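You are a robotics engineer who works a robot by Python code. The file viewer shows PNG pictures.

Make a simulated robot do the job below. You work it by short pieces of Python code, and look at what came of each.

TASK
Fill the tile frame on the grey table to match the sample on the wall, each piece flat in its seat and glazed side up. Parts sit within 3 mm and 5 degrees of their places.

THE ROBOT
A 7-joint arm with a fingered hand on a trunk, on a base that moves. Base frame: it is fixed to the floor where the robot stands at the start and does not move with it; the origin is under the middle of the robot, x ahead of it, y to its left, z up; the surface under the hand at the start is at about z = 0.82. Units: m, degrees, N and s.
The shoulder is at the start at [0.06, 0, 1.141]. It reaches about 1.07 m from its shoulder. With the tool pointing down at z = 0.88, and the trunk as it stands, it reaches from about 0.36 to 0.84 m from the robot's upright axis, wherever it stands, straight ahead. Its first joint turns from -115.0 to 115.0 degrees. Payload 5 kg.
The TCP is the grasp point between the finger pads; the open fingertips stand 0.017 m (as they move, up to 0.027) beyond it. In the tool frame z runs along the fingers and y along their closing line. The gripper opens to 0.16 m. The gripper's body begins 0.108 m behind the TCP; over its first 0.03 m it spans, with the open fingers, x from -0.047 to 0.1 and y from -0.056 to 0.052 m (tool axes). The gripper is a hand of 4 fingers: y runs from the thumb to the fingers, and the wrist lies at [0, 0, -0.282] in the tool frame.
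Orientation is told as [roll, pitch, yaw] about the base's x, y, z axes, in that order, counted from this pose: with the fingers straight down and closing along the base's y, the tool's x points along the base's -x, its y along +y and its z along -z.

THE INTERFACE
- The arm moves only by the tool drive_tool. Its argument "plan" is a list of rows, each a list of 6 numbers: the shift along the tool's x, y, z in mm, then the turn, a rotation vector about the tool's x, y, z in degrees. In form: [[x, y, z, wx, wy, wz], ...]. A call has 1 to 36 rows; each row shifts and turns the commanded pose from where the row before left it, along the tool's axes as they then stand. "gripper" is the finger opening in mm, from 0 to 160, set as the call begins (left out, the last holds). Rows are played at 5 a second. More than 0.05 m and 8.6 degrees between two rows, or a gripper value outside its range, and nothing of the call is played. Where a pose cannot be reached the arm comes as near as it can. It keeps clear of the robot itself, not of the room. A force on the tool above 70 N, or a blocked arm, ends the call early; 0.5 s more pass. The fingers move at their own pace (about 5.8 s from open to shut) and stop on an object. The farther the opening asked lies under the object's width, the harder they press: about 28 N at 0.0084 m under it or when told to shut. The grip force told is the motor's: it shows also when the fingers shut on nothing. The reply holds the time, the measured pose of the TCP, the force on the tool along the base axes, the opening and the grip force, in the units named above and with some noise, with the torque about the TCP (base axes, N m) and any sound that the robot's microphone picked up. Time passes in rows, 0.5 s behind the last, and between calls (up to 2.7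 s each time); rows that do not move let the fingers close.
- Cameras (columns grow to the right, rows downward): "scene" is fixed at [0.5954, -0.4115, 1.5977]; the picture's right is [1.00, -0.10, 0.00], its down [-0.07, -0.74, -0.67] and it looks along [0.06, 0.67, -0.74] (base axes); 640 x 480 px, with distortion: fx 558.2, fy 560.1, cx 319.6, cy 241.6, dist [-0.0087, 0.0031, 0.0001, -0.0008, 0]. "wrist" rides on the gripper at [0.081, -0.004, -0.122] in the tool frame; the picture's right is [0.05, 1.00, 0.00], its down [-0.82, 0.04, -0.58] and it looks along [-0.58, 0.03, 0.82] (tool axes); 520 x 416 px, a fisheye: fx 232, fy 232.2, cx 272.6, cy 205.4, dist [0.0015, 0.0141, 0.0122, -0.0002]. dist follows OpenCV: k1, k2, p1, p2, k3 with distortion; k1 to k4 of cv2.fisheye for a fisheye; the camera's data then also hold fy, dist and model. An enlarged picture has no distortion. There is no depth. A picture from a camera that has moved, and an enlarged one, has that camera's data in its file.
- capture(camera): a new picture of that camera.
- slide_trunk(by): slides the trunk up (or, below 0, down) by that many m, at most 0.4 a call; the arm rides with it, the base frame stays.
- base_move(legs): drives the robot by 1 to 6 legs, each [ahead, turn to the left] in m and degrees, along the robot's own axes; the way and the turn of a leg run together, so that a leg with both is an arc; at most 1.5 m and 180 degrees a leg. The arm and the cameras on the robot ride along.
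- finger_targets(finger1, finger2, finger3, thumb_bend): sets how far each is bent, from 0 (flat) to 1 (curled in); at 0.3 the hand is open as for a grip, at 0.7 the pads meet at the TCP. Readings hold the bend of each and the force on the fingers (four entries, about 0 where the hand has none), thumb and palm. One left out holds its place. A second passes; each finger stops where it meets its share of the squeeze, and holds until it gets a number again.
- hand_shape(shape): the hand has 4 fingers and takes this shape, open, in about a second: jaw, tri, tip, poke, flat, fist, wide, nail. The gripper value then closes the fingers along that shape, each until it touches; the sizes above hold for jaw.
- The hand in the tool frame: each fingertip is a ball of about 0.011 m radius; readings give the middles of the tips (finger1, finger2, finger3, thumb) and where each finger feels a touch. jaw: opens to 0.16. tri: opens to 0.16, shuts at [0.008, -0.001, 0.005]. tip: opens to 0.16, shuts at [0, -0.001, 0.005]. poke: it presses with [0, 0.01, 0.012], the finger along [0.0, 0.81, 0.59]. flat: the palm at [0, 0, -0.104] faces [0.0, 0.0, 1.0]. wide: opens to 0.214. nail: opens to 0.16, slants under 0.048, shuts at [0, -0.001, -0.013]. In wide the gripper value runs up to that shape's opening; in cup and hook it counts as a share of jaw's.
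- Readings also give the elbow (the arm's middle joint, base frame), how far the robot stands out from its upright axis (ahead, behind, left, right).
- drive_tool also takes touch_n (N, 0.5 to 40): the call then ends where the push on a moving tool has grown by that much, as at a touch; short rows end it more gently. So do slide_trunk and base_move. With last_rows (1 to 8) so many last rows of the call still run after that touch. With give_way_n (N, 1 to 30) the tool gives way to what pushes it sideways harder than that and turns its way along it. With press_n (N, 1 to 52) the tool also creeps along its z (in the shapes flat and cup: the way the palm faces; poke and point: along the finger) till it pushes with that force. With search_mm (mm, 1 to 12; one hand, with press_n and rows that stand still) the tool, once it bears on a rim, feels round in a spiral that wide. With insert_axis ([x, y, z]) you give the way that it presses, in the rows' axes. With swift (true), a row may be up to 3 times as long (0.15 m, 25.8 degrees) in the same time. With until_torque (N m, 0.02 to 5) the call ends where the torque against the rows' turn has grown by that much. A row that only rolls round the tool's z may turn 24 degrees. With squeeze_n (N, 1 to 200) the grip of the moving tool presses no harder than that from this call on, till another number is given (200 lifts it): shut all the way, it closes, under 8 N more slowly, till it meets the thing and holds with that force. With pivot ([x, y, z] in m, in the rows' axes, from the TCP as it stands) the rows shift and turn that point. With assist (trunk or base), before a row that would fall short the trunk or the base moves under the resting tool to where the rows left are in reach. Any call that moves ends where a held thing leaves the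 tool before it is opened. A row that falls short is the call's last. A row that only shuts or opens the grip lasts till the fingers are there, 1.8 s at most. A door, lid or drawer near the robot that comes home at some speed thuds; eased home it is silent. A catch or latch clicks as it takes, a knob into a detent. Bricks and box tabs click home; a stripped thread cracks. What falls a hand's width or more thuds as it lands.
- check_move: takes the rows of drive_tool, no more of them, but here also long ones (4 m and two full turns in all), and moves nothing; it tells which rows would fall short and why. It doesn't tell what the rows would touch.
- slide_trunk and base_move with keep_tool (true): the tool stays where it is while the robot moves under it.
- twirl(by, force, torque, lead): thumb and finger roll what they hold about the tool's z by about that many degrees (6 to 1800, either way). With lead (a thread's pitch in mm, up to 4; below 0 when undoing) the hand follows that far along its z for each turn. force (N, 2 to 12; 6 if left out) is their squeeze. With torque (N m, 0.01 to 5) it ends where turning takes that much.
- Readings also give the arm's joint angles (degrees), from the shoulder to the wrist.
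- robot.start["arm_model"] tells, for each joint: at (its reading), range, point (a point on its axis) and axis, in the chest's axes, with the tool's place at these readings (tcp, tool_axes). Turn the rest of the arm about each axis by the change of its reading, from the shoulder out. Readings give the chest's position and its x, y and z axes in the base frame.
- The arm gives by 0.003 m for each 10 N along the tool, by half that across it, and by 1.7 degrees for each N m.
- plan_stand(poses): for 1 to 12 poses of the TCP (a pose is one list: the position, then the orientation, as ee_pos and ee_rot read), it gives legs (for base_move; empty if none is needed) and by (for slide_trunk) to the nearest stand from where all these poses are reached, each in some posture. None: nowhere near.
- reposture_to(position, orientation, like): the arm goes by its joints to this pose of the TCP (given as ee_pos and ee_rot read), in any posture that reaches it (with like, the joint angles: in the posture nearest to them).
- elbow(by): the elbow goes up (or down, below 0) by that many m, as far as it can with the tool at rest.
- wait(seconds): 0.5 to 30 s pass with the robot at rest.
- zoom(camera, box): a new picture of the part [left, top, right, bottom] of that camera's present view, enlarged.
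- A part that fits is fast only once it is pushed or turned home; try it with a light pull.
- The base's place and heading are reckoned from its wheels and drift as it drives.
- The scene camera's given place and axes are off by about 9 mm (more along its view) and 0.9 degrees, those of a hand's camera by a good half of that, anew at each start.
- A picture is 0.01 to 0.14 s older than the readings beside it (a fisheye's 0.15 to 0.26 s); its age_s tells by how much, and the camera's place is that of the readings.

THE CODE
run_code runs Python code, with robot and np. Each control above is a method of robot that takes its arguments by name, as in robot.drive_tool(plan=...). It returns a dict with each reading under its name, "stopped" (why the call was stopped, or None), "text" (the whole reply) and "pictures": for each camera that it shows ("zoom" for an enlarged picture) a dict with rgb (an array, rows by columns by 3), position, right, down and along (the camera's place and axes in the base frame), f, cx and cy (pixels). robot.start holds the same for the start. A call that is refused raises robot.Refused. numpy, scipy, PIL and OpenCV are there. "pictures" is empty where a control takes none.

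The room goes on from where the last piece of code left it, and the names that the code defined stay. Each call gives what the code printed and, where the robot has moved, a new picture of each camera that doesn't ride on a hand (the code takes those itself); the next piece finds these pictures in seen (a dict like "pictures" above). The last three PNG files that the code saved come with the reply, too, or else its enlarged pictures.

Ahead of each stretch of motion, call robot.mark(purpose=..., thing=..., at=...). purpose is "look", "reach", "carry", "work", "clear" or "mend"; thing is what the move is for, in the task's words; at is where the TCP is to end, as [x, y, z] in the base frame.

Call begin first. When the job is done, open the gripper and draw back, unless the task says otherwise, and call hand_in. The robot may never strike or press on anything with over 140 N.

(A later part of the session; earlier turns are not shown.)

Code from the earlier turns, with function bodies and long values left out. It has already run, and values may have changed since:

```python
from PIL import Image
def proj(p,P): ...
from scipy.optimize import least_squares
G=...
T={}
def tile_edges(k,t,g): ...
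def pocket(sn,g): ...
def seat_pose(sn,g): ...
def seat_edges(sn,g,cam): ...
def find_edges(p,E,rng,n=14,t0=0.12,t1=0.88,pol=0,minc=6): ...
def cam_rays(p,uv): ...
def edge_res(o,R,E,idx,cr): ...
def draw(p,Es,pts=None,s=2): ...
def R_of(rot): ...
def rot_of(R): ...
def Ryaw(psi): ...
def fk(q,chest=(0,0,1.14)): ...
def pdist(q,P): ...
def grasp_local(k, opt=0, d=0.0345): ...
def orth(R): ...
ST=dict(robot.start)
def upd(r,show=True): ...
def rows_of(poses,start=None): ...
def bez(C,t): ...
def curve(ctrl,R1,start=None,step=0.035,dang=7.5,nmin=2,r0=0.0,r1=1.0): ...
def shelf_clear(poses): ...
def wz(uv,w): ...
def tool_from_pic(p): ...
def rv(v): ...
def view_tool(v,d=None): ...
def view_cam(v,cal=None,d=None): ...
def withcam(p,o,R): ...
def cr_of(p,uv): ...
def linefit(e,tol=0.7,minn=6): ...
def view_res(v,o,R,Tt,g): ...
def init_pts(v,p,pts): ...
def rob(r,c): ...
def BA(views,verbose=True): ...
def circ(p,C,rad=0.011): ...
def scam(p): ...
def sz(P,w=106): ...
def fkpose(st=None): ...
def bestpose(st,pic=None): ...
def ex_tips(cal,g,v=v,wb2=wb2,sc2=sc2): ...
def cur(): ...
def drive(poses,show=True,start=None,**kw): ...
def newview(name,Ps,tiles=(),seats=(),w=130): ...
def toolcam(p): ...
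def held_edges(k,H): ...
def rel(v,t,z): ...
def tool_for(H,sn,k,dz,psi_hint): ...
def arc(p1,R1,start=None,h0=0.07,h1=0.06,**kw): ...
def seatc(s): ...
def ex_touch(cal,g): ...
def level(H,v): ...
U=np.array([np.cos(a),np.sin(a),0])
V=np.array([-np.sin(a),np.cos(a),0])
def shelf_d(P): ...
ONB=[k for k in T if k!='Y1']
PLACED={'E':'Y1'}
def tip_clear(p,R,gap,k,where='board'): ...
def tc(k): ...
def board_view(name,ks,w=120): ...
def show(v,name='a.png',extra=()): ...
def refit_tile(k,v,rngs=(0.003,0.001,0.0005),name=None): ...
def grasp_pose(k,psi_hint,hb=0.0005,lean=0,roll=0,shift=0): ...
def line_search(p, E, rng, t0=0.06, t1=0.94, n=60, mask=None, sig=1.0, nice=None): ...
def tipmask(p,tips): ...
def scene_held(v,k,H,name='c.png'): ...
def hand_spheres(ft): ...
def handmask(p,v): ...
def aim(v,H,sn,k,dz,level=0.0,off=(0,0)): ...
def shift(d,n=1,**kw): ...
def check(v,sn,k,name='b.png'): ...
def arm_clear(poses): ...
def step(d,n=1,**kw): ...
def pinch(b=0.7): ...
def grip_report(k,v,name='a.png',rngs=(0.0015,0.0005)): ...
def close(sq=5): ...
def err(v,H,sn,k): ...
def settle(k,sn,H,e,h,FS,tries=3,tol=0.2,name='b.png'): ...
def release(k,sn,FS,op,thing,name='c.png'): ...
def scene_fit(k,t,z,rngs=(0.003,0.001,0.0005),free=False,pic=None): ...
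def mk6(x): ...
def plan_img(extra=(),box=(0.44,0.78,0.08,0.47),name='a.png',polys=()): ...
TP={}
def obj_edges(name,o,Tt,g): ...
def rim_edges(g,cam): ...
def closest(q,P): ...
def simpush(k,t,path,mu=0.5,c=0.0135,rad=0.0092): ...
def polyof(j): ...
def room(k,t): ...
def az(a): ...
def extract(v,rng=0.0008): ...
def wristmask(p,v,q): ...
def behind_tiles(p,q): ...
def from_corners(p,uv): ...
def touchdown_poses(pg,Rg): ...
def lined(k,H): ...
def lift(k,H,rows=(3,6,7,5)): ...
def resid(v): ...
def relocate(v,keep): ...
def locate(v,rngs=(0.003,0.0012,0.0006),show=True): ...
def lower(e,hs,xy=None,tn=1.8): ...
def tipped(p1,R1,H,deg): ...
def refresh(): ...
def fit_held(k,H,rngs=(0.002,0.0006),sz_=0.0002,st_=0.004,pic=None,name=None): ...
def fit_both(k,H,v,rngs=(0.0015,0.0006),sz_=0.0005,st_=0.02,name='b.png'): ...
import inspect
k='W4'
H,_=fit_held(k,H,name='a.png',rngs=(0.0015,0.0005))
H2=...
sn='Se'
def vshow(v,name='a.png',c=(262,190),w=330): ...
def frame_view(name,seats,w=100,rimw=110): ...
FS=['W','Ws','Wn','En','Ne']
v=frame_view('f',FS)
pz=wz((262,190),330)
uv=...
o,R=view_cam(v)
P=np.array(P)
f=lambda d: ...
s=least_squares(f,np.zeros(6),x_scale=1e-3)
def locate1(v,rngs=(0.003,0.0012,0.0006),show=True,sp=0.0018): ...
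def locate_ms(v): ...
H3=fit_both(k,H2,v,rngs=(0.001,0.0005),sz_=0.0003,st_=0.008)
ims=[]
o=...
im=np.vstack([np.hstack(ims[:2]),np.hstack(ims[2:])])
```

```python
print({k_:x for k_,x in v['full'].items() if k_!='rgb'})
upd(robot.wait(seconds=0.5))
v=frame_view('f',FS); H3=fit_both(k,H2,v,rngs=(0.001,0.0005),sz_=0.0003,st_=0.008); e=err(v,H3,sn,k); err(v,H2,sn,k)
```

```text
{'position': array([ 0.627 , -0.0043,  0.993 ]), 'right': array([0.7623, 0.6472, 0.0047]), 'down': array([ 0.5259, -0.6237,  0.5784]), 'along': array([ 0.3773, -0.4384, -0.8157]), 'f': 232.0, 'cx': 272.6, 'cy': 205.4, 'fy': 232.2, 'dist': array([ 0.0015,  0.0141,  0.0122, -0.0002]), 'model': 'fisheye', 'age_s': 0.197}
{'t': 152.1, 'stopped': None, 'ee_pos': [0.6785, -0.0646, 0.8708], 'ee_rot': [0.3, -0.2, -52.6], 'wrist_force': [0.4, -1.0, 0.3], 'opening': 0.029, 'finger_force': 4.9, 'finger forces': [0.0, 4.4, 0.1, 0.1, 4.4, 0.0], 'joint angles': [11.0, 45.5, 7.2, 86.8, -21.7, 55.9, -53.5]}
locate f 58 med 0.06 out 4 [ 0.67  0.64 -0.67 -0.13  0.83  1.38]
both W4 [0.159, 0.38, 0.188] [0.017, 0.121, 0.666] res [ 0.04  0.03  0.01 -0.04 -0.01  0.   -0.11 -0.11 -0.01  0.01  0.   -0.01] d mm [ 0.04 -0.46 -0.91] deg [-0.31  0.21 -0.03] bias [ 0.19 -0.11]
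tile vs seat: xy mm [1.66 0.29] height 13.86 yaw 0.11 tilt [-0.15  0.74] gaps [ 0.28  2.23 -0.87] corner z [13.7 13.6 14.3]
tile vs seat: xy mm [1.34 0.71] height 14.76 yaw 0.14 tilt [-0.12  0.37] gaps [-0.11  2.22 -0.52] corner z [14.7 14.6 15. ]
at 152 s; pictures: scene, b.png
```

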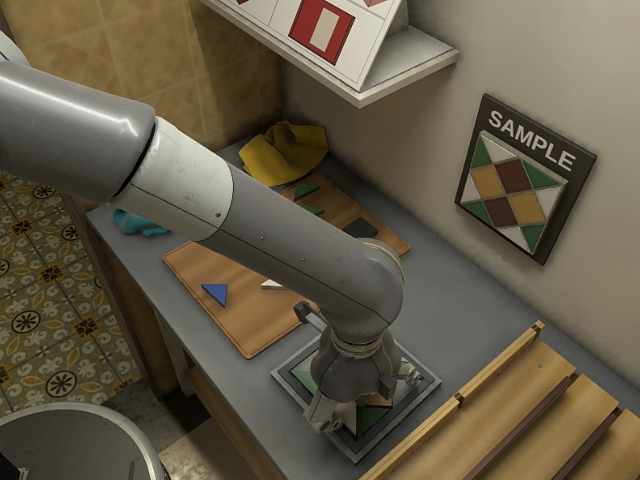

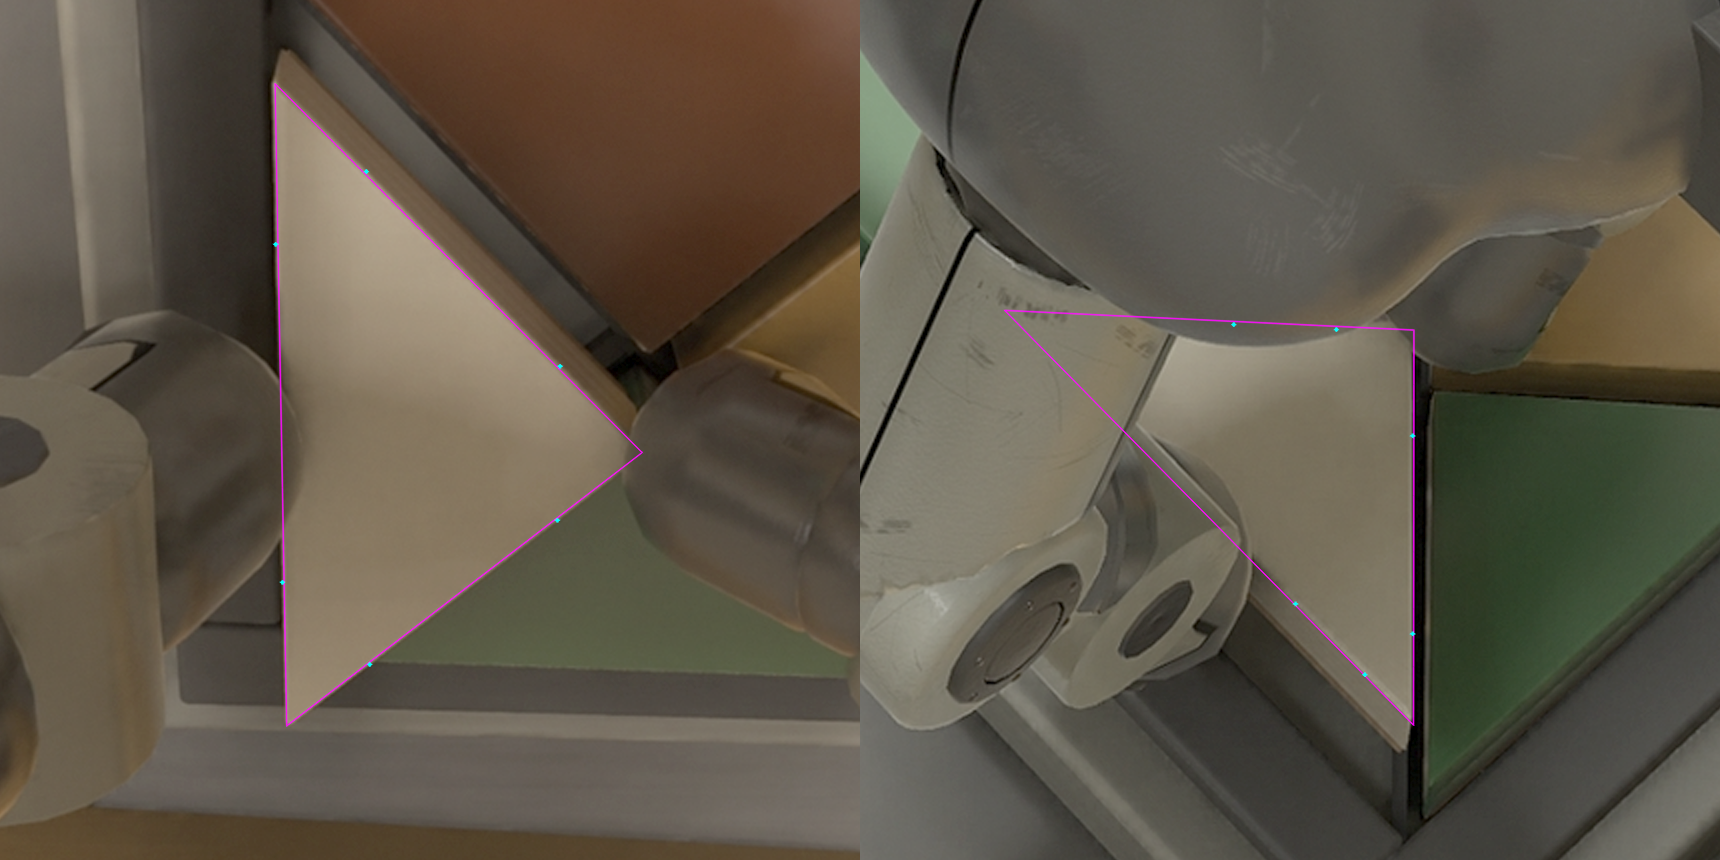

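```python
print(H[0],H2[0],H3[0])
def nudge(dxy,dz=0,yaw=0,z0=1):
    R=cur()[1]; d=R.T@np.array([dxy[0],dxy[1],dz]); w_=R.T@np.array([0,0,yaw])
    r=upd(robot.drive_tool(plan=[[*map(float,d),*map(float,w_)]]+[[0]*6]*z0)); print(r.get('touch')); return r
nudge([-1.7,-0.65],-1.7,z0=2)
Hm=((H2[0]+H3[0])/2,H3[1])
v=frame_view('f',FS); H4=fit_both(k,Hm,v,rngs=(0.001,0.0005),sz_=0.0003,st_=0.008); e=err(v,H4,sn,k); err(v,H2,sn,k)
```

```text
[ 0.0004 -0.0028  0.0073] [ 0.0003 -0.0028  0.0073] [-0.0002 -0.0028  0.0082]
{'t': 152.8, 'stopped': None, 'ee_pos': [0.6766, -0.0664, 0.8683], 'ee_rot': [0.3, -0.2, -52.6], 'wrist_force': [-0.1, -0.9, -1.2], 'opening': 0.029, 'finger_force': 5.0, 'finger forces': [0.1, 4.4, 0.0, 0.1, 4.3, 0.1], 'joint angles': [11.1, 45.3, 7.2, 87.3, -21.6, 55.5, -53.5]}
[None, [0.0011, 0.0169, 0.007], None, [-0.001, -0.017, 0.0076]]
locate f 58 med 0.07 out 3 [ 0.06  0.81 -0.84 -0.45  0.84  0.14]
both W4 [0.175, 0.31, 0.188] [0.018, 0.115, 0.619] res [ 0.04  0.03  0.03 -0.   -0.07  0.02 -0.11 -0.11 -0.08 -0.03  0.03  0.01] d mm [ 0.05 -0.41 -0.8 ] deg [-0.21  0.23  0.03] bias [ 0.21 -0.15]
tile vs seat: xy mm [-0.56 -0.65] height 12.17 yaw 0.14 tilt [-0.13  1.08] gaps [ 1.48 -0.13  1.2 ] corner z [12.  11.8 12.8]
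tile vs seat: xy mm [-1.01 -0.03] height 13.42 yaw 0.14 tilt [-0.15  0.4 ] gaps [ 0.92 -0.1   1.72] corner z [13.4 13.2 13.7]
at 153 s; pictures: scene, b.png
```

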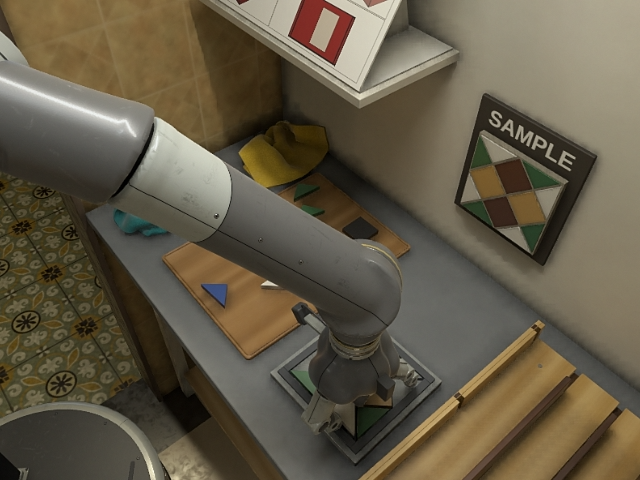

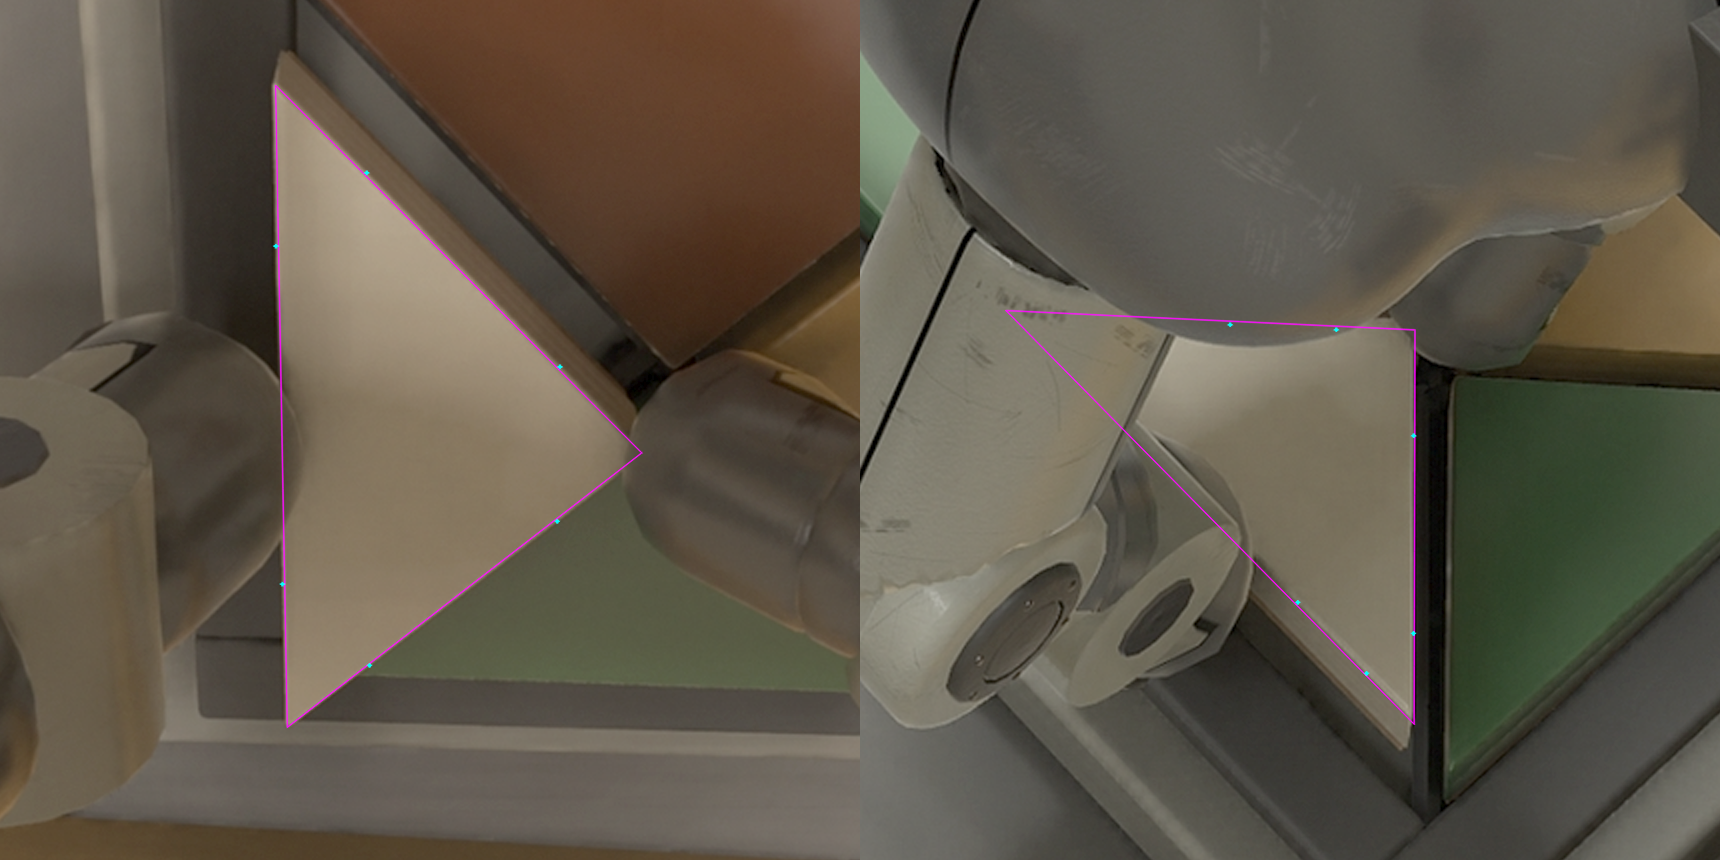

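```python
nudge([0.45,0.25],-1.0,z0=2)
v=frame_view('f',FS); H4=fit_both(k,Hm,v,rngs=(0.001,0.0005),sz_=0.0003,st_=0.008); e=err(v,H4,sn,k); e2=err(v,H2,sn,k)
```

```text
{'t': 153.5, 'stopped': None, 'ee_pos': [0.6783, -0.0651, 0.8674], 'ee_rot': [0.2, -0.2, -52.6], 'wrist_force': [-0.2, -0.3, -0.4], 'opening': 0.029, 'finger_force': 5.2, 'finger forces': [0.0, 4.4, 0.0, 0.1, 4.3, 0.0], 'joint angles': [11.0, 45.4, 7.2, 87.2, -21.6, 55.4, -53.3]}
[None, [0.0011, 0.0173, 0.0066], None, [-0.0002, -0.0176, 0.0069]]
locate f 58 med 0.079 out 3 [-0.38  1.19 -1.18 -0.74  1.14  0.89]
both W4 [0.177, 0.312, 0.184] [0.019, 0.126, 0.606] res [ 0.05  0.02  0.03 -0.02 -0.07  0.03 -0.11 -0.11 -0.05 -0.03  0.    0.02] d mm [ 0.05 -0.42 -0.79] deg [-0.17  0.18  0.02] bias [ 0.21 -0.16]
tile vs seat: xy mm [-0.12  0.53] height 11.13 yaw 0.11 tilt [-0.21  1.04] gaps [0.27 0.97 0.92] corner z [11.  10.7 11.8]
tile vs seat: xy mm [-0.57  1.15] height 12.36 yaw 0.13 tilt [-0.22  0.42] gaps [-0.29  0.98  1.44] corner z [12.3 12.1 12.7]
at 154 s; pictures: scene, b.png
```

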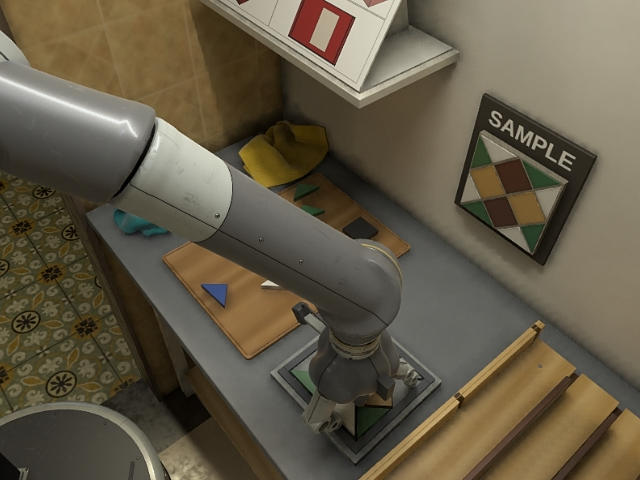

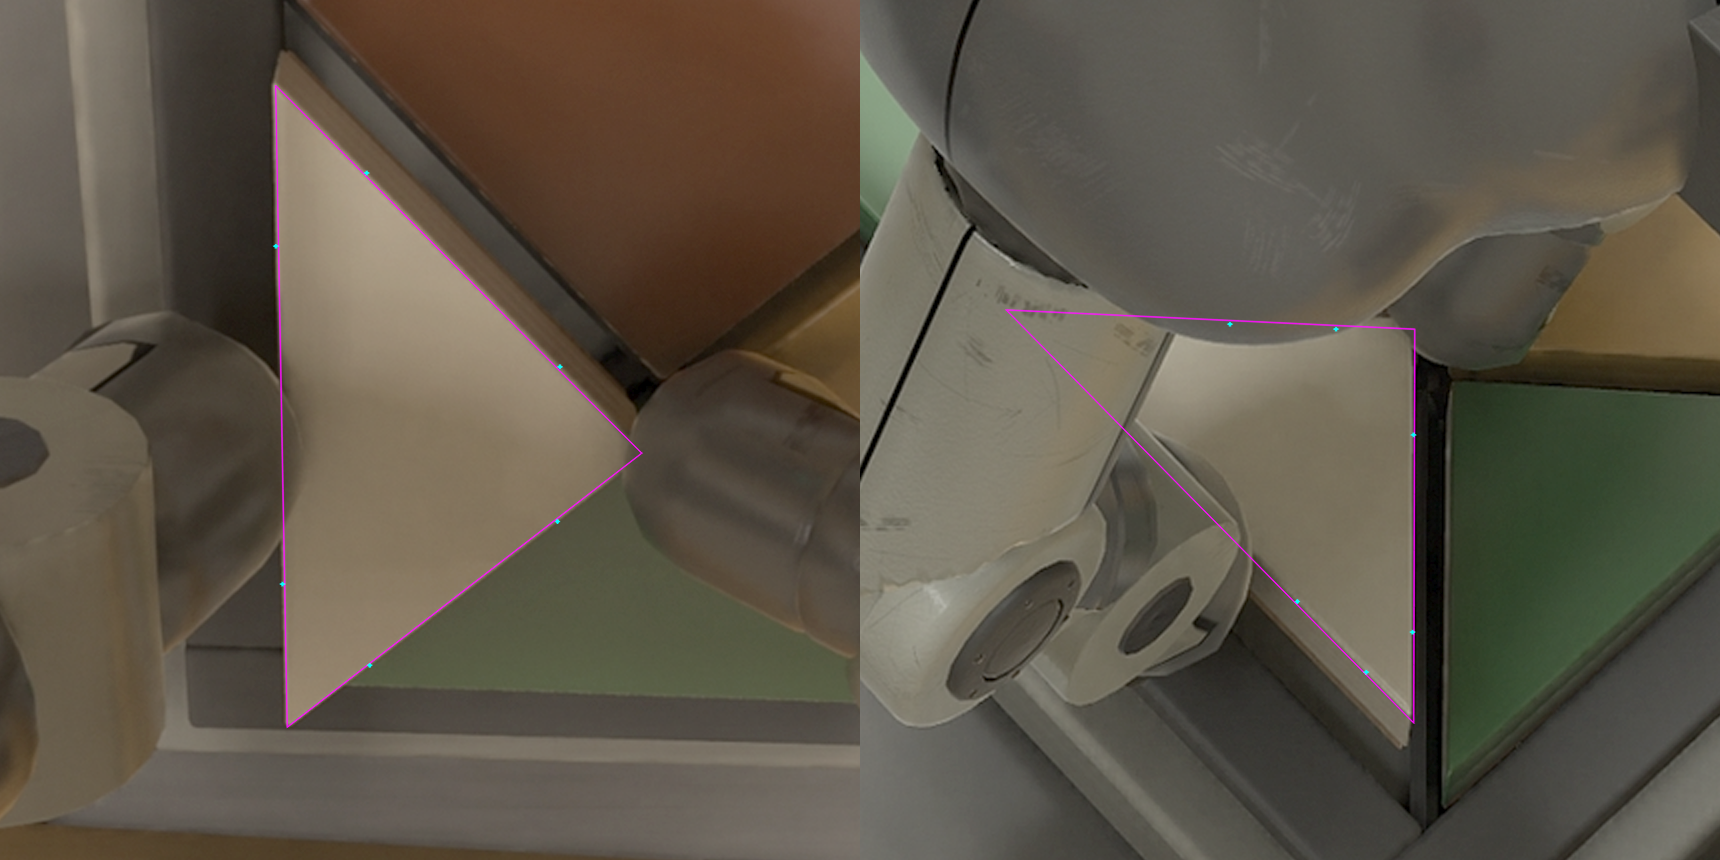

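```python
nudge([-0.05,-0.65],-0.2,z0=2)
v=frame_view('f',FS); H4=fit_both(k,Hm,v,rngs=(0.001,0.0005),sz_=0.0003,st_=0.008); e=err(v,H4,sn,k); e2=err(v,H2,sn,k)
Hb=(0.6*H4[0]+0.4*H2[0],H4[1]); eb=err(v,Hb,sn,k)
if eb['gap']>0.25:
    v=release(k,sn,FS,37,'white triangle tile')
```

```text
{'t': 154.2, 'stopped': None, 'ee_pos': [0.6767, -0.066, 0.8674], 'ee_rot': [0.3, -0.2, -52.6], 'wrist_force': [-0.2, -0.6, 0.1], 'opening': 0.029, 'finger_force': 5.0, 'finger forces': [0.0, 4.4, 0.0, 0.0, 4.3, 0.0], 'joint angles': [11.1, 45.5, 7.2, 87.2, -21.6, 55.4, -53.4]}
[None, [0.0008, 0.017, 0.007], None, [-0.0003, -0.0174, 0.0068]]
locate f 58 med 0.064 out 4 [ 0.42  0.64 -0.4  -0.19  0.53  0.98]
both W4 [0.175, 0.313, 0.187] [0.016, 0.133, 0.638] res [ 0.05  0.02  0.03 -0.03 -0.05  0.04 -0.11 -0.11 -0.05 -0.01  0.   -0.01] d mm [ 0.03 -0.39 -0.77] deg [-0.16  0.15 -0.02] bias [ 0.21 -0.17]
tile vs seat: xy mm [-0.23 -0.65] height 11.13 yaw 0.08 tilt [-0.17  0.96] gaps [1.46 0.17 0.9 ] corner z [11.  10.7 11.7]
tile vs seat: xy mm [-0.66 -0.05] height 12.35 yaw 0.13 tilt [-0.15  0.37] gaps [0.9  0.17 1.37] corner z [12.3 12.2 12.6]
tile vs seat: xy mm [-0.4  -0.46] height 11.62 yaw 0.08 tilt [-0.17  0.96] gaps [1.29 0.15 1.09] corner z [11.5 11.2 12.2]
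at 154 s; pictures: scene, b.png
```

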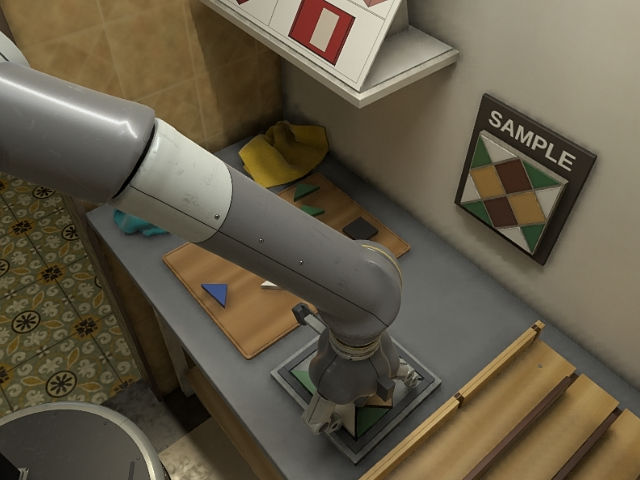

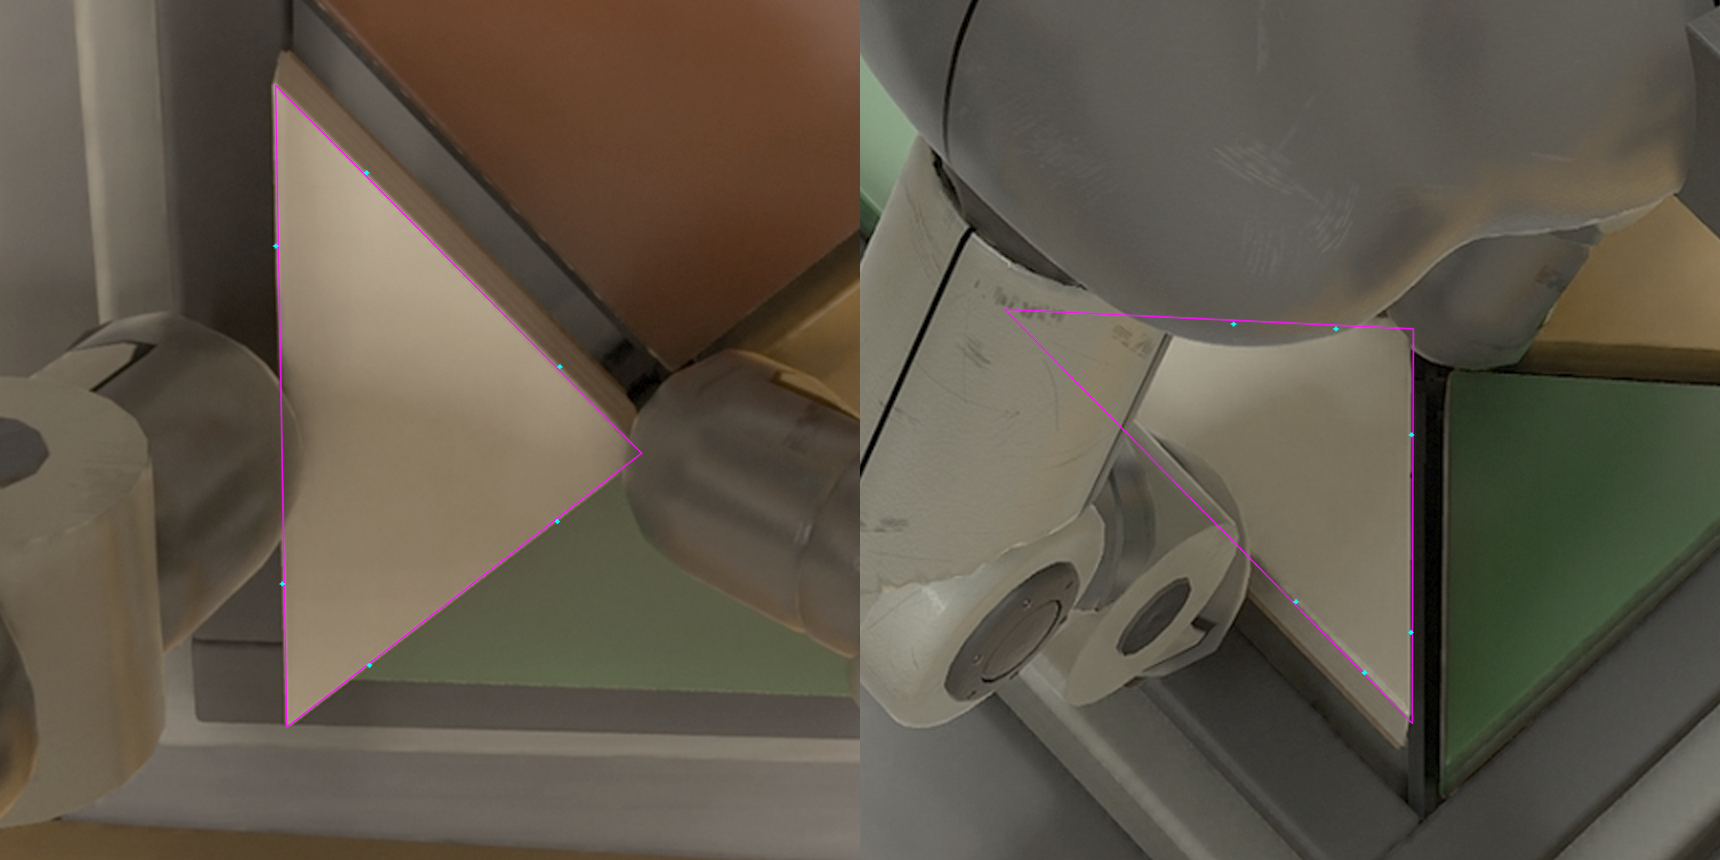

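```python
def release(k,sn,FS,op,thing,name='c.png'):
    robot.mark(purpose='clear',thing=thing,at=(cur()[0]+[0,0,0.03]).tolist())
    r=upd(robot.drive_tool(plan=[[0]*6],gripper=op)); print(r['bend'],r['fingertips'],r.get('touch'),r['text'][-200:])
    v=frame_view('f',FS); check(v,sn,k,name); return v
v=release(k,sn,FS,37,'white triangle tile')
```

```text
{'t': 155.5, 'stopped': None, 'ee_pos': [0.6767, -0.066, 0.8675], 'ee_rot': [0.3, -0.2, -52.6], 'wrist_force': [0.1, -0.8, 0.4], 'opening': 0.0355, 'finger_force': 0.0, 'finger forces': [0.1, 0.0, 0.0, 0.1, 0.0, 0.0], 'joint angles': [11.1, 45.5, 7.2, 87.2, -21.6, 55.4, -53.4]}
[0.03, 0.61, 0.03, 0.61] [[0.0297, 0.1228, -0.0138], [0.0002, 0.0293, 0.0067], [-0.0309, 0.1231, -0.0131], [-0.0001, -0.0308, 0.0046]] None 75, 0.24]
robot x, y, heading: [0.0015, 0.0028, 0.1]
stands out: [0.811, 0.302, 0.345, 0.345]
chest position: [-0.0003, -0.0009, 1.1406]
chest axes: [[1.0, 0.0, 0.0], [0.0, 1.0, 0.0], [0.0, 0.0, 1.0]]
locate f 68 med 0.08 out 4 [ 0.37  0.7  -0.37  0.34 -0.26  0.93]
both W4 [0.226, 0.445, 0.433] [0.647, 0.152, 0.655] res [-0.01  0.03  0.02  0.03 -0.04 -0.01  0.01  0.   -0.04 -0.03  0.08  0.05] d mm [ 0.36  0.16 -0.16] deg [0.19 0.44 0.33] bias [0.16 0.16]
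tile vs seat: xy mm [0.09 0.33] height -0.16 yaw 0.33 tilt [0.47 0.12] gaps [0.39 0.88 0.56] corner z [-0.3  0.1 -0.2]
at 156 s; pictures: scene, c.png
```

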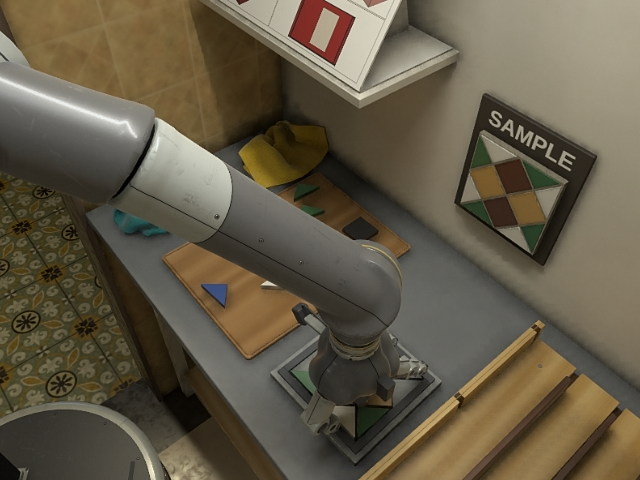

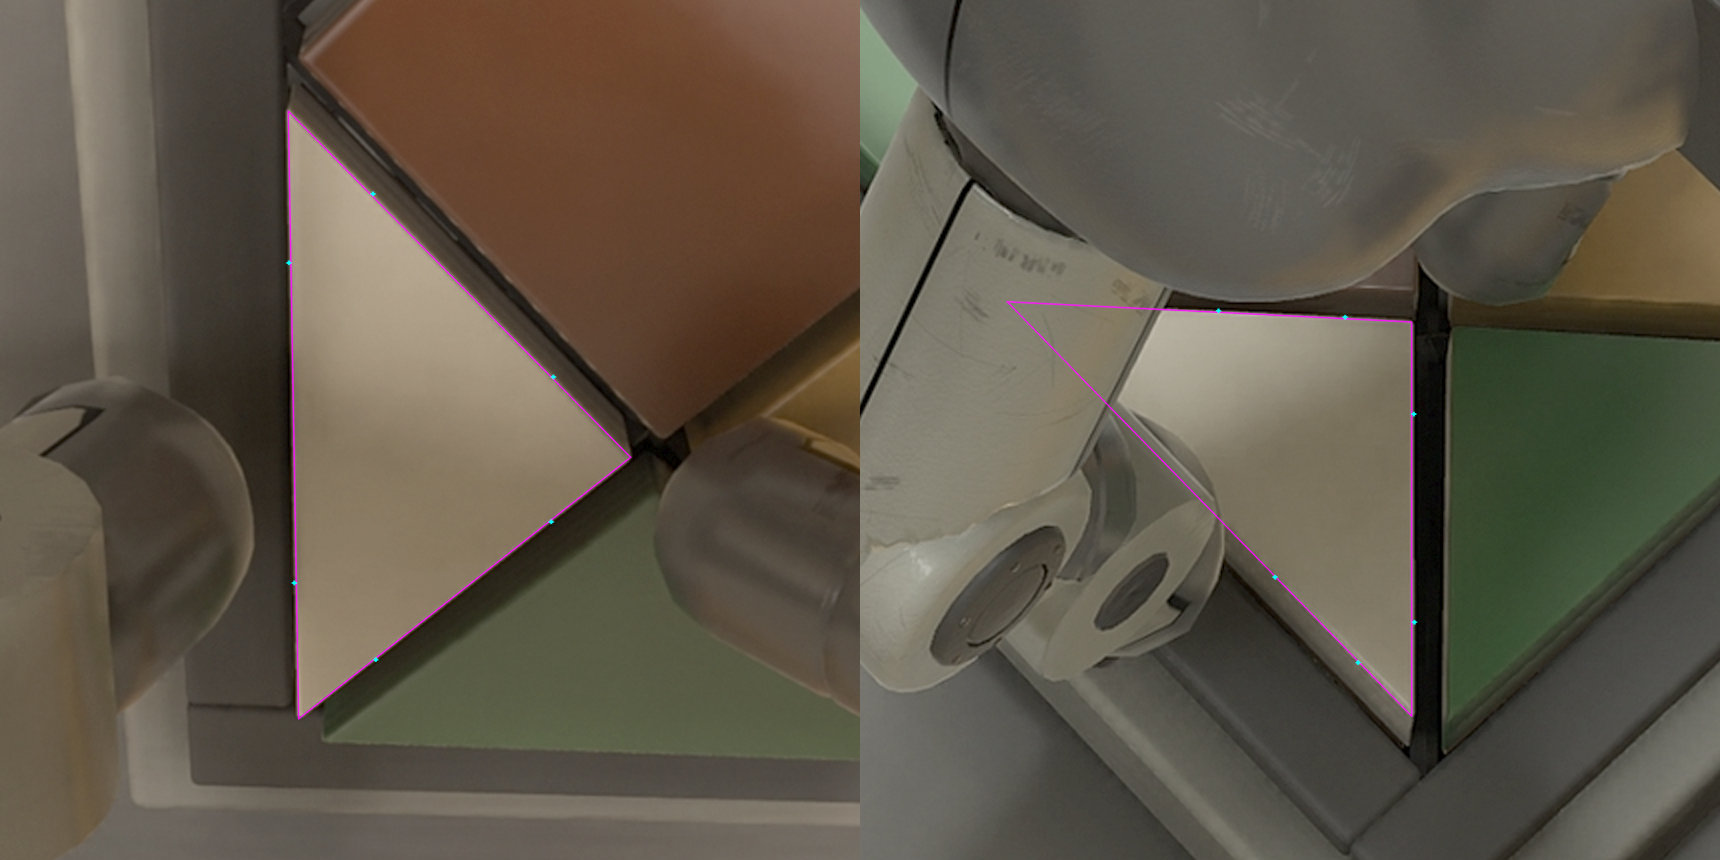

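```python
PLACED['Se']='W4'
for k,ph_ in(('W2',-57),('W3',-8)):
    pg,Rg,gap=grasp_pose(k,ph_,roll=-0.5); print(k,pg,pg@U,pg@V,rot_of(Rg),tip_clear(pg,Rg,0.038,k),arm_clear([(pg,Rg),(pg+[0,0,0.017],Rg),(pg+[0,0,0.024],Rg),(pg+[0,0,0.035],Rg)]))
k='W2'; pg,Rg,gap=grasp_pose(k,-57,roll=-0.5)
for ro in(-2,-3,-4,-6):
    p_,R_,_=grasp_pose(k,-57,roll=ro); print(ro,arm_clear([(p_+[0,0,z],R_) for z in(0,0.017,0.024,0.035)]))
ex=[((pg+Rg@c)[:2],r) for c,r in(([0,.019+.011,.006],.011),([0,-.019-.013,.004],.013),([.03,.12,0],.012),([-.03,.12,0],.012),([.03,.1,0],.012),([-.03,.1,0],.012))]
plan_img(ex)
```

```text
W2 [0.6171 0.2806 0.8443] 0.6670189131168616 -0.12107336653012157 [ -0.0612  -0.4962 -56.9804] {'f2': (38.7, 'Y2'), 'th': (23.0, 'G3'), 'f1': (10.0, 'Y2'), 'f3': (24.0, 'W3'), 'f1s': (-6.2, 'Y2'), 'f3s': (4.1, 'W3')} [  7  -6 -11 -17]
W3 [0.5891 0.1982 0.8443] 0.5970299503313565 -0.1728440471659693 [-0.0612 -0.4962 -7.9304] {'f2': (42.9, 'W2'), 'th': (50.6, 'BL'), 'f1': (8.0, 'Y2'), 'f3': (18.1, 'rim0'), 'f1s': (-6.2, 'Y2'), 'f3s': (28.2, 'rim1')} [64 58 56 54]
-2 [  7  -7 -12 -18]
-3 [  6  -7 -12 -18]
-4 [  6  -8 -13 -19]
-6 [  6  -8 -13 -20]
at 156 s; pictures: a.png
```

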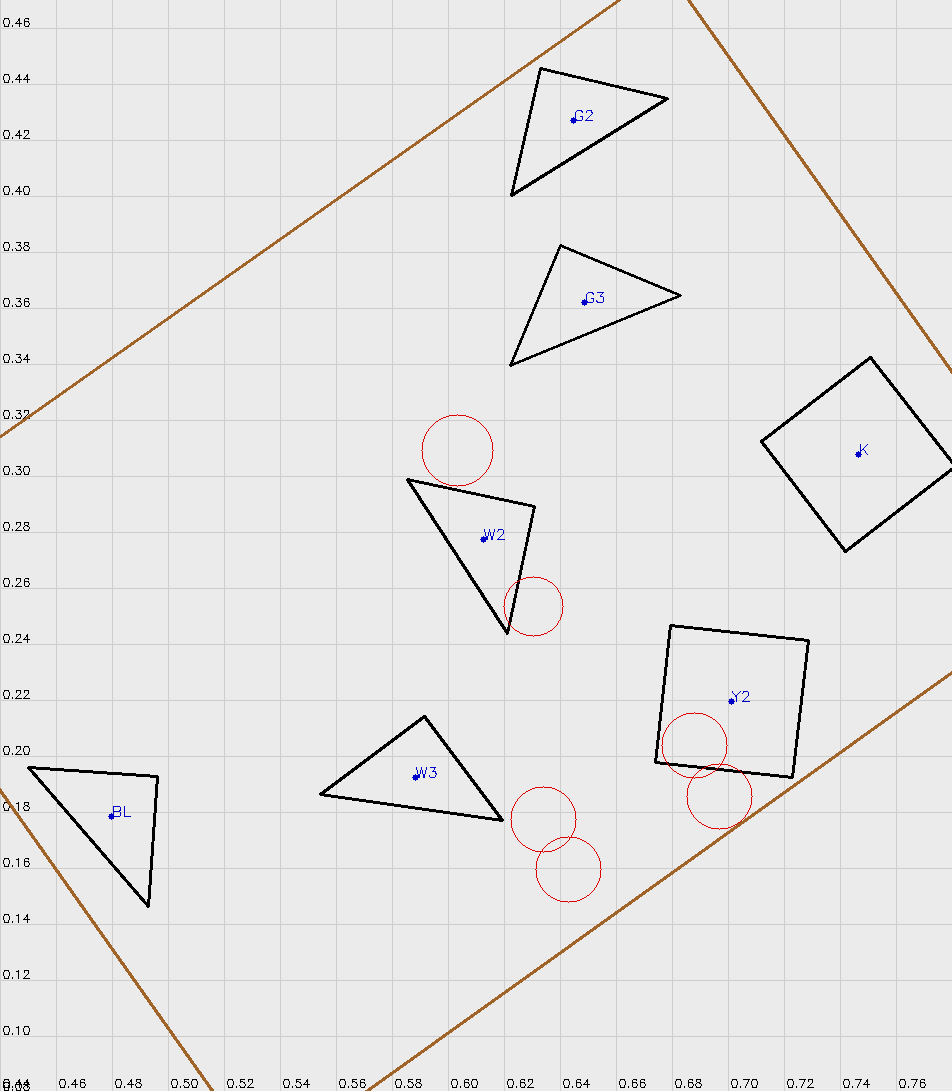

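```python
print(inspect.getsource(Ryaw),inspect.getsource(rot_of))
R0=np.diag([-1.,1,-1])
import types,dis
used=set()
def names(co):
    for i in dis.get_instructions(co):
        if i.opname=='LOAD_GLOBAL': used.add(i.argval)
    for c in co.co_consts:
        if isinstance(c,types.CodeType): names(c)
for nm_,fn_ in list(globals().items()):
    if isinstance(fn_,types.FunctionType) and fn_.__globals__ is globals() and fn_.__name__!='<lambda>': names(fn_.__code__)
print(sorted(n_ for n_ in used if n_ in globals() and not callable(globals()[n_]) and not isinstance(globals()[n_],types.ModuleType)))
print(rot_of(cur()[1]),ST['ee_rot'])
for k,ph_ in(('W2',-57),('W3',-8)):
    pg,Rg,gap=grasp_pose(k,ph_,roll=-0.5); print(k,pg,pg@U,pg@V,rot_of(Rg),tip_clear(pg,Rg,0.038,k),arm_clear([(pg,Rg),(pg+[0,0,0.017],Rg),(pg+[0,0,0.024],Rg),(pg+[0,0,0.035],Rg)]))
k='W2'; pg,Rg,gap=grasp_pose(k,-57,roll=-0.5)
for ro in(-2,-3,-4,-6):
    p_,R_,_=grasp_pose(k,-57,roll=ro); print(ro,arm_clear([(p_+[0,0,z],R_) for z in(0,0.017,0.024,0.035)]))
def spots(pg,Rg,g=0.038): return [((pg+Rg@c)[:2],r) for c,r in(([0,g/2+.011,.006],.011),([0,-g/2-.013,.004],.013),([.03,.12,0],.012),([-.03,.12,0],.012),([.03,.1,0],.012),([-.03,.1,0],.012))]
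plan_img(spots(pg,Rg))
```

```text
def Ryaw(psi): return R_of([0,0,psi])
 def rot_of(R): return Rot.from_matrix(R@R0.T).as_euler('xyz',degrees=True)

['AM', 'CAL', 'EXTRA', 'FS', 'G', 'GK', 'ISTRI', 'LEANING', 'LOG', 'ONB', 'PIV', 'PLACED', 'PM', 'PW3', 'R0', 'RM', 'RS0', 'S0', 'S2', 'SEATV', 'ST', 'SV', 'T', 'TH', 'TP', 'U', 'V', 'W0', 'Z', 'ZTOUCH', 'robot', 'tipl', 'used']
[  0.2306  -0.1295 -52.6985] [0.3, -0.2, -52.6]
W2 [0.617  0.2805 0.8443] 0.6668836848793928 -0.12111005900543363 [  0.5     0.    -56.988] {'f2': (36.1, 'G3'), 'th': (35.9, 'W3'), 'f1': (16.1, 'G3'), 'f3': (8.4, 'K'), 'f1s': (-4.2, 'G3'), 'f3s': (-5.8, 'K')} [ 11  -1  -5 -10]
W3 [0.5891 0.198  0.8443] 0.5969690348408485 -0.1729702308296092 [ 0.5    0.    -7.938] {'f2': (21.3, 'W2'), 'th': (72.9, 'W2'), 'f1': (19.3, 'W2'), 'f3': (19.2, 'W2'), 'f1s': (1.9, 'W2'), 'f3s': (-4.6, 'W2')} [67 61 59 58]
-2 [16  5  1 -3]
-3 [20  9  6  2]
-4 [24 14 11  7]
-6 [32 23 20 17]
at 156 s; pictures: a.png
```

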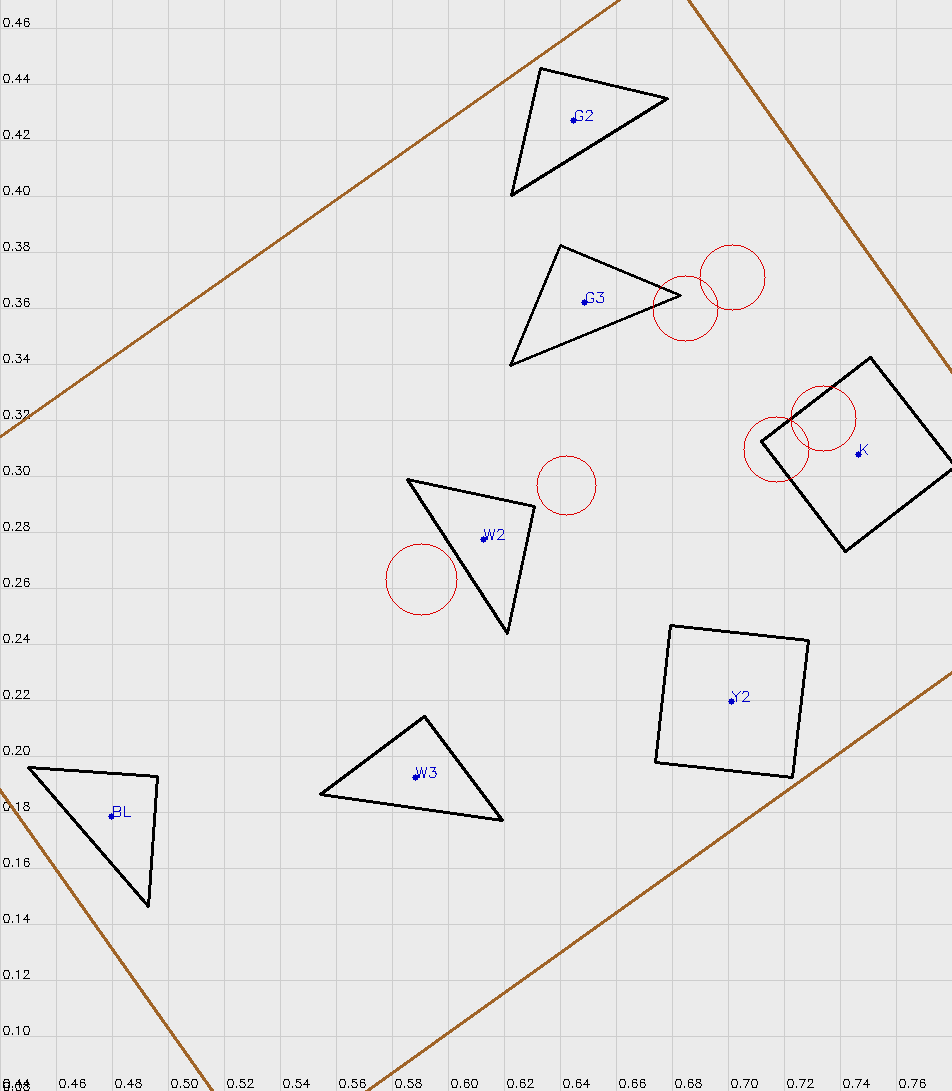

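```python
k='W2'; pg,Rg,gap=grasp_pose(k,-57,roll=-0.7); phv,Rh,_=grasp_pose(k,-57,roll=-5); phv=phv+[0,0,0.019]
pa,Ra=cur()
poses=curve([pa+[0,0,0.035],pa+[-0.02,0.02,0.035],phv-U*0.04+[0,0,0.03],phv-U*0.01+[0,0,0.015],phv],Rh,step=0.04,r0=0.05,r1=0.7)
poses+=[poses[-1]]
ac=arm_clear(poses); print(np.round([p for p,R in poses],4),ac)
if ac.min()>=12:
    n=2; robot.mark(purpose='reach',thing='white triangle tile',at=pg.tolist())
    r=drive(poses,gripper=38)
    v=board_view('w2',['W2','W3','G3']); H=grip_report(k,v); print(lined(k,H), view_tool(v)[0]-phv, cur()[0]-phv)
    refresh()
```

```text
[[ 0.6748 -0.0627  0.8807]
 [ 0.668  -0.045   0.8895]
 [ 0.6599 -0.0196  0.8933]
 [ 0.6513  0.0111  0.8948]
 [ 0.6424  0.0456  0.895 ]
 [ 0.6338  0.0825  0.8941]
 [ 0.6259  0.1203  0.8925]
 [ 0.619   0.1576  0.8901]
 [ 0.6136  0.1926  0.887 ]
 [ 0.6101  0.2241  0.8832]
 [ 0.609   0.2506  0.8786]
 [ 0.6109  0.2707  0.8724]
 [ 0.6167  0.2802  0.8633]
 [ 0.6167  0.2802  0.8633]] [227 211 190 165 138 113  91  76  63  48  35  23  17  17]
{'t': 158.6, 'stopped': None, 'ee_pos': [0.6162, 0.2817, 0.863], 'ee_rot': [5.0, -0.1, -56.7], 'wrist_force': [0.2, 0.4, -0.8], 'opening': 0.037, 'finger_force': 0.0, 'finger forces': [0.0, 0.1, 0.0, 0.1, 0.1, 0.0], 'joint angles': [-21.3, 43.7, 7.3, 91.9, -19.3, 46.5, -13.7]}
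locate w2 12 med 0.041 out 0 [-0.61  0.49 -0.77  0.46  0.09  0.33]
held W2 step [0.145, 0.145, 0.15] res [-0.    0.    0.01 -0.01 -0.02  0.02] d mm [ 0.01  0.14 -0.  ] deg [ 0.02 -0.02  0.09] bias 0.08
tips in tile axes mm [[31.4, 1.3, 20.2], [-29.7, 1.1, 17.1]]
(np.float64(1.3019307735573198), np.float64(17.12652104006223)) [-0.0013  0.0007 -0.0019] [-0.0008 -0.0001 -0.0014]
Y1 [ 0.7239 -0.0302] 82.6 [0.03 0.04 0.05 0.02 0.02 0.05 0.04 0.03]
    E vs seat [ 0.6  -0.01 -0.09]
G1 [ 0.6294 -0.0067] 37.0 [-0.08 -0.08 -0.08 -0.13 -0.08 -0.06]
    Sw vs seat [ 0.35  0.42 -0.68]
W1 [0.7238 0.066 ] 217.7 [0.04 0.02 0.05 0.03 0.   0.05]
    Nw vs seat [-0.83 -0.7  -0.03]
G4 [ 0.7071 -0.0712] 127.2 [-0.08 -0.11 -0.17 -0.14 -0.1  -0.11]
    Es vs seat [ 0.15 -0.01 -0.49]
B2 [ 0.6707 -0.0239] -7.2 [ 0.02  0.   -0.03 -0.02  0.01  0.01 -0.03 -0.02]
    S vs seat [ 0.63 -0.48  0.03]
B1 [0.7302 0.0233] 172.9 [ 0.    0.03 -0.02 -0.    0.04 -0.   -0.01 -0.01]
    N vs seat [0.15 0.34 0.18]
W4 [ 0.6758 -0.0669] 38.1 [0.06 0.06 0.07 0.08 0.06 0.04]
    Se vs seat [0.26 0.29 0.35]
at 159 s; pictures: scene, a.png
```

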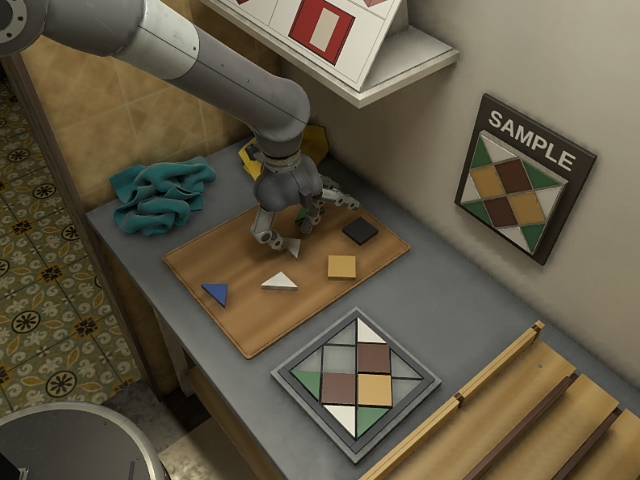

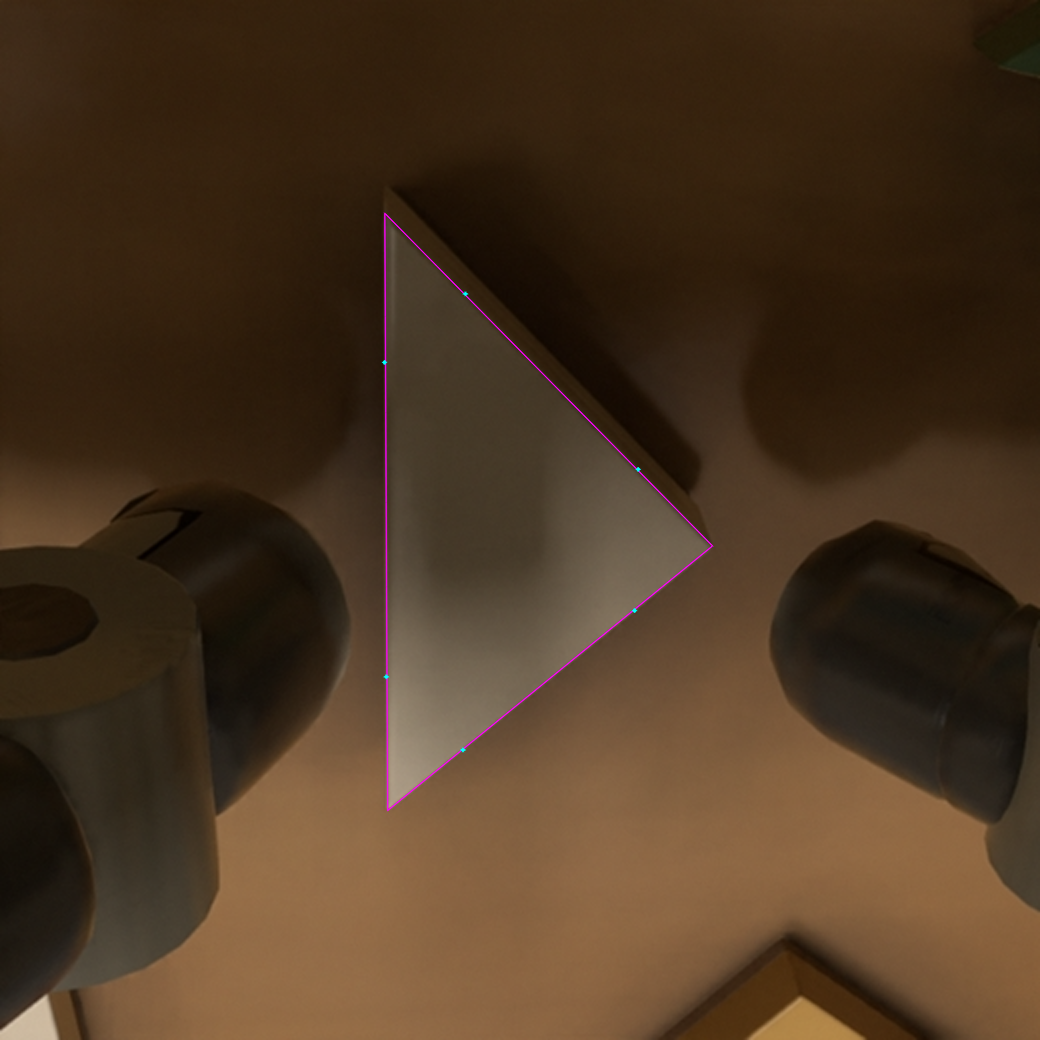

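```python
poses=[]
for z,ro in((0.012,-3.8),(0.007,-2.5),(0.004,-1.6),(0.002,-1.0),(0.0008,-0.7),(0,-0.7),(-0.0008,-0.7),(-0.0016,-0.7),(-0.0024,-0.7)):
    p_,R_,_=grasp_pose(k,-57,roll=ro); poses.append((p_+[0,0.0004,z],R_))
print(arm_clear(poses))
r=drive(poses,start=view_tool(v),touch_n=2); print(r['bend'],r.get('touch'))
v=board_view('w2',['W2','W3','G3']); H=grip_report(k,v); print(lined(k,H), view_tool(v)[0]-pg, cur()[0]-pg)
```

```text
[15 13 12 11 11 12 12 13 14]
{'t': 161.2, 'stopped': "stopped in row 9: the force on the tool changed by as much as was asked; the commanded pose now lies on the row's line, as far along as the tool got", 'ee_pos': [0.6173, 0.2826, 0.8454], 'ee_rot': [0.9, 0.5, -57.2], 'wrist_force': [0.2, 0.4, 0.6], 'opening': 0.0371, 'finger_force': 0.2, 'finger forces': [0.0, 0.0, 0.1, 0.0, 0.5, 0.0], 'joint angles': [-21.8, 47.7, 7.0, 86.8, -20.5, 52.6, -15.7]}
[0.02, 0.6, 0.02, 0.6] [None, None, None, [-0.0076, -0.0362, 0.0192]]
locate w2 14 med 0.056 out 0 [ 0.09  0.37 -0.23 -0.77  0.03 -1.61]
held W2 step [0.134, 0.178, 0.143] res [-0.05  0.05  0.05 -0.05 -0.03  0.03] d mm [0.04 0.03 0.01] deg [ 0.01 -0.06  0.05] bias 0.11
tips in tile axes mm [[33.2, 0.9, 1.6], [-27.9, 1.1, 2.9]]
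(np.float64(0.9300524633231476), np.float64(2.8928625947597575)) [0.0004 0.0014 0.0006] [-0.      0.0012  0.0009]
at 161 s; pictures: scene, a.png
```

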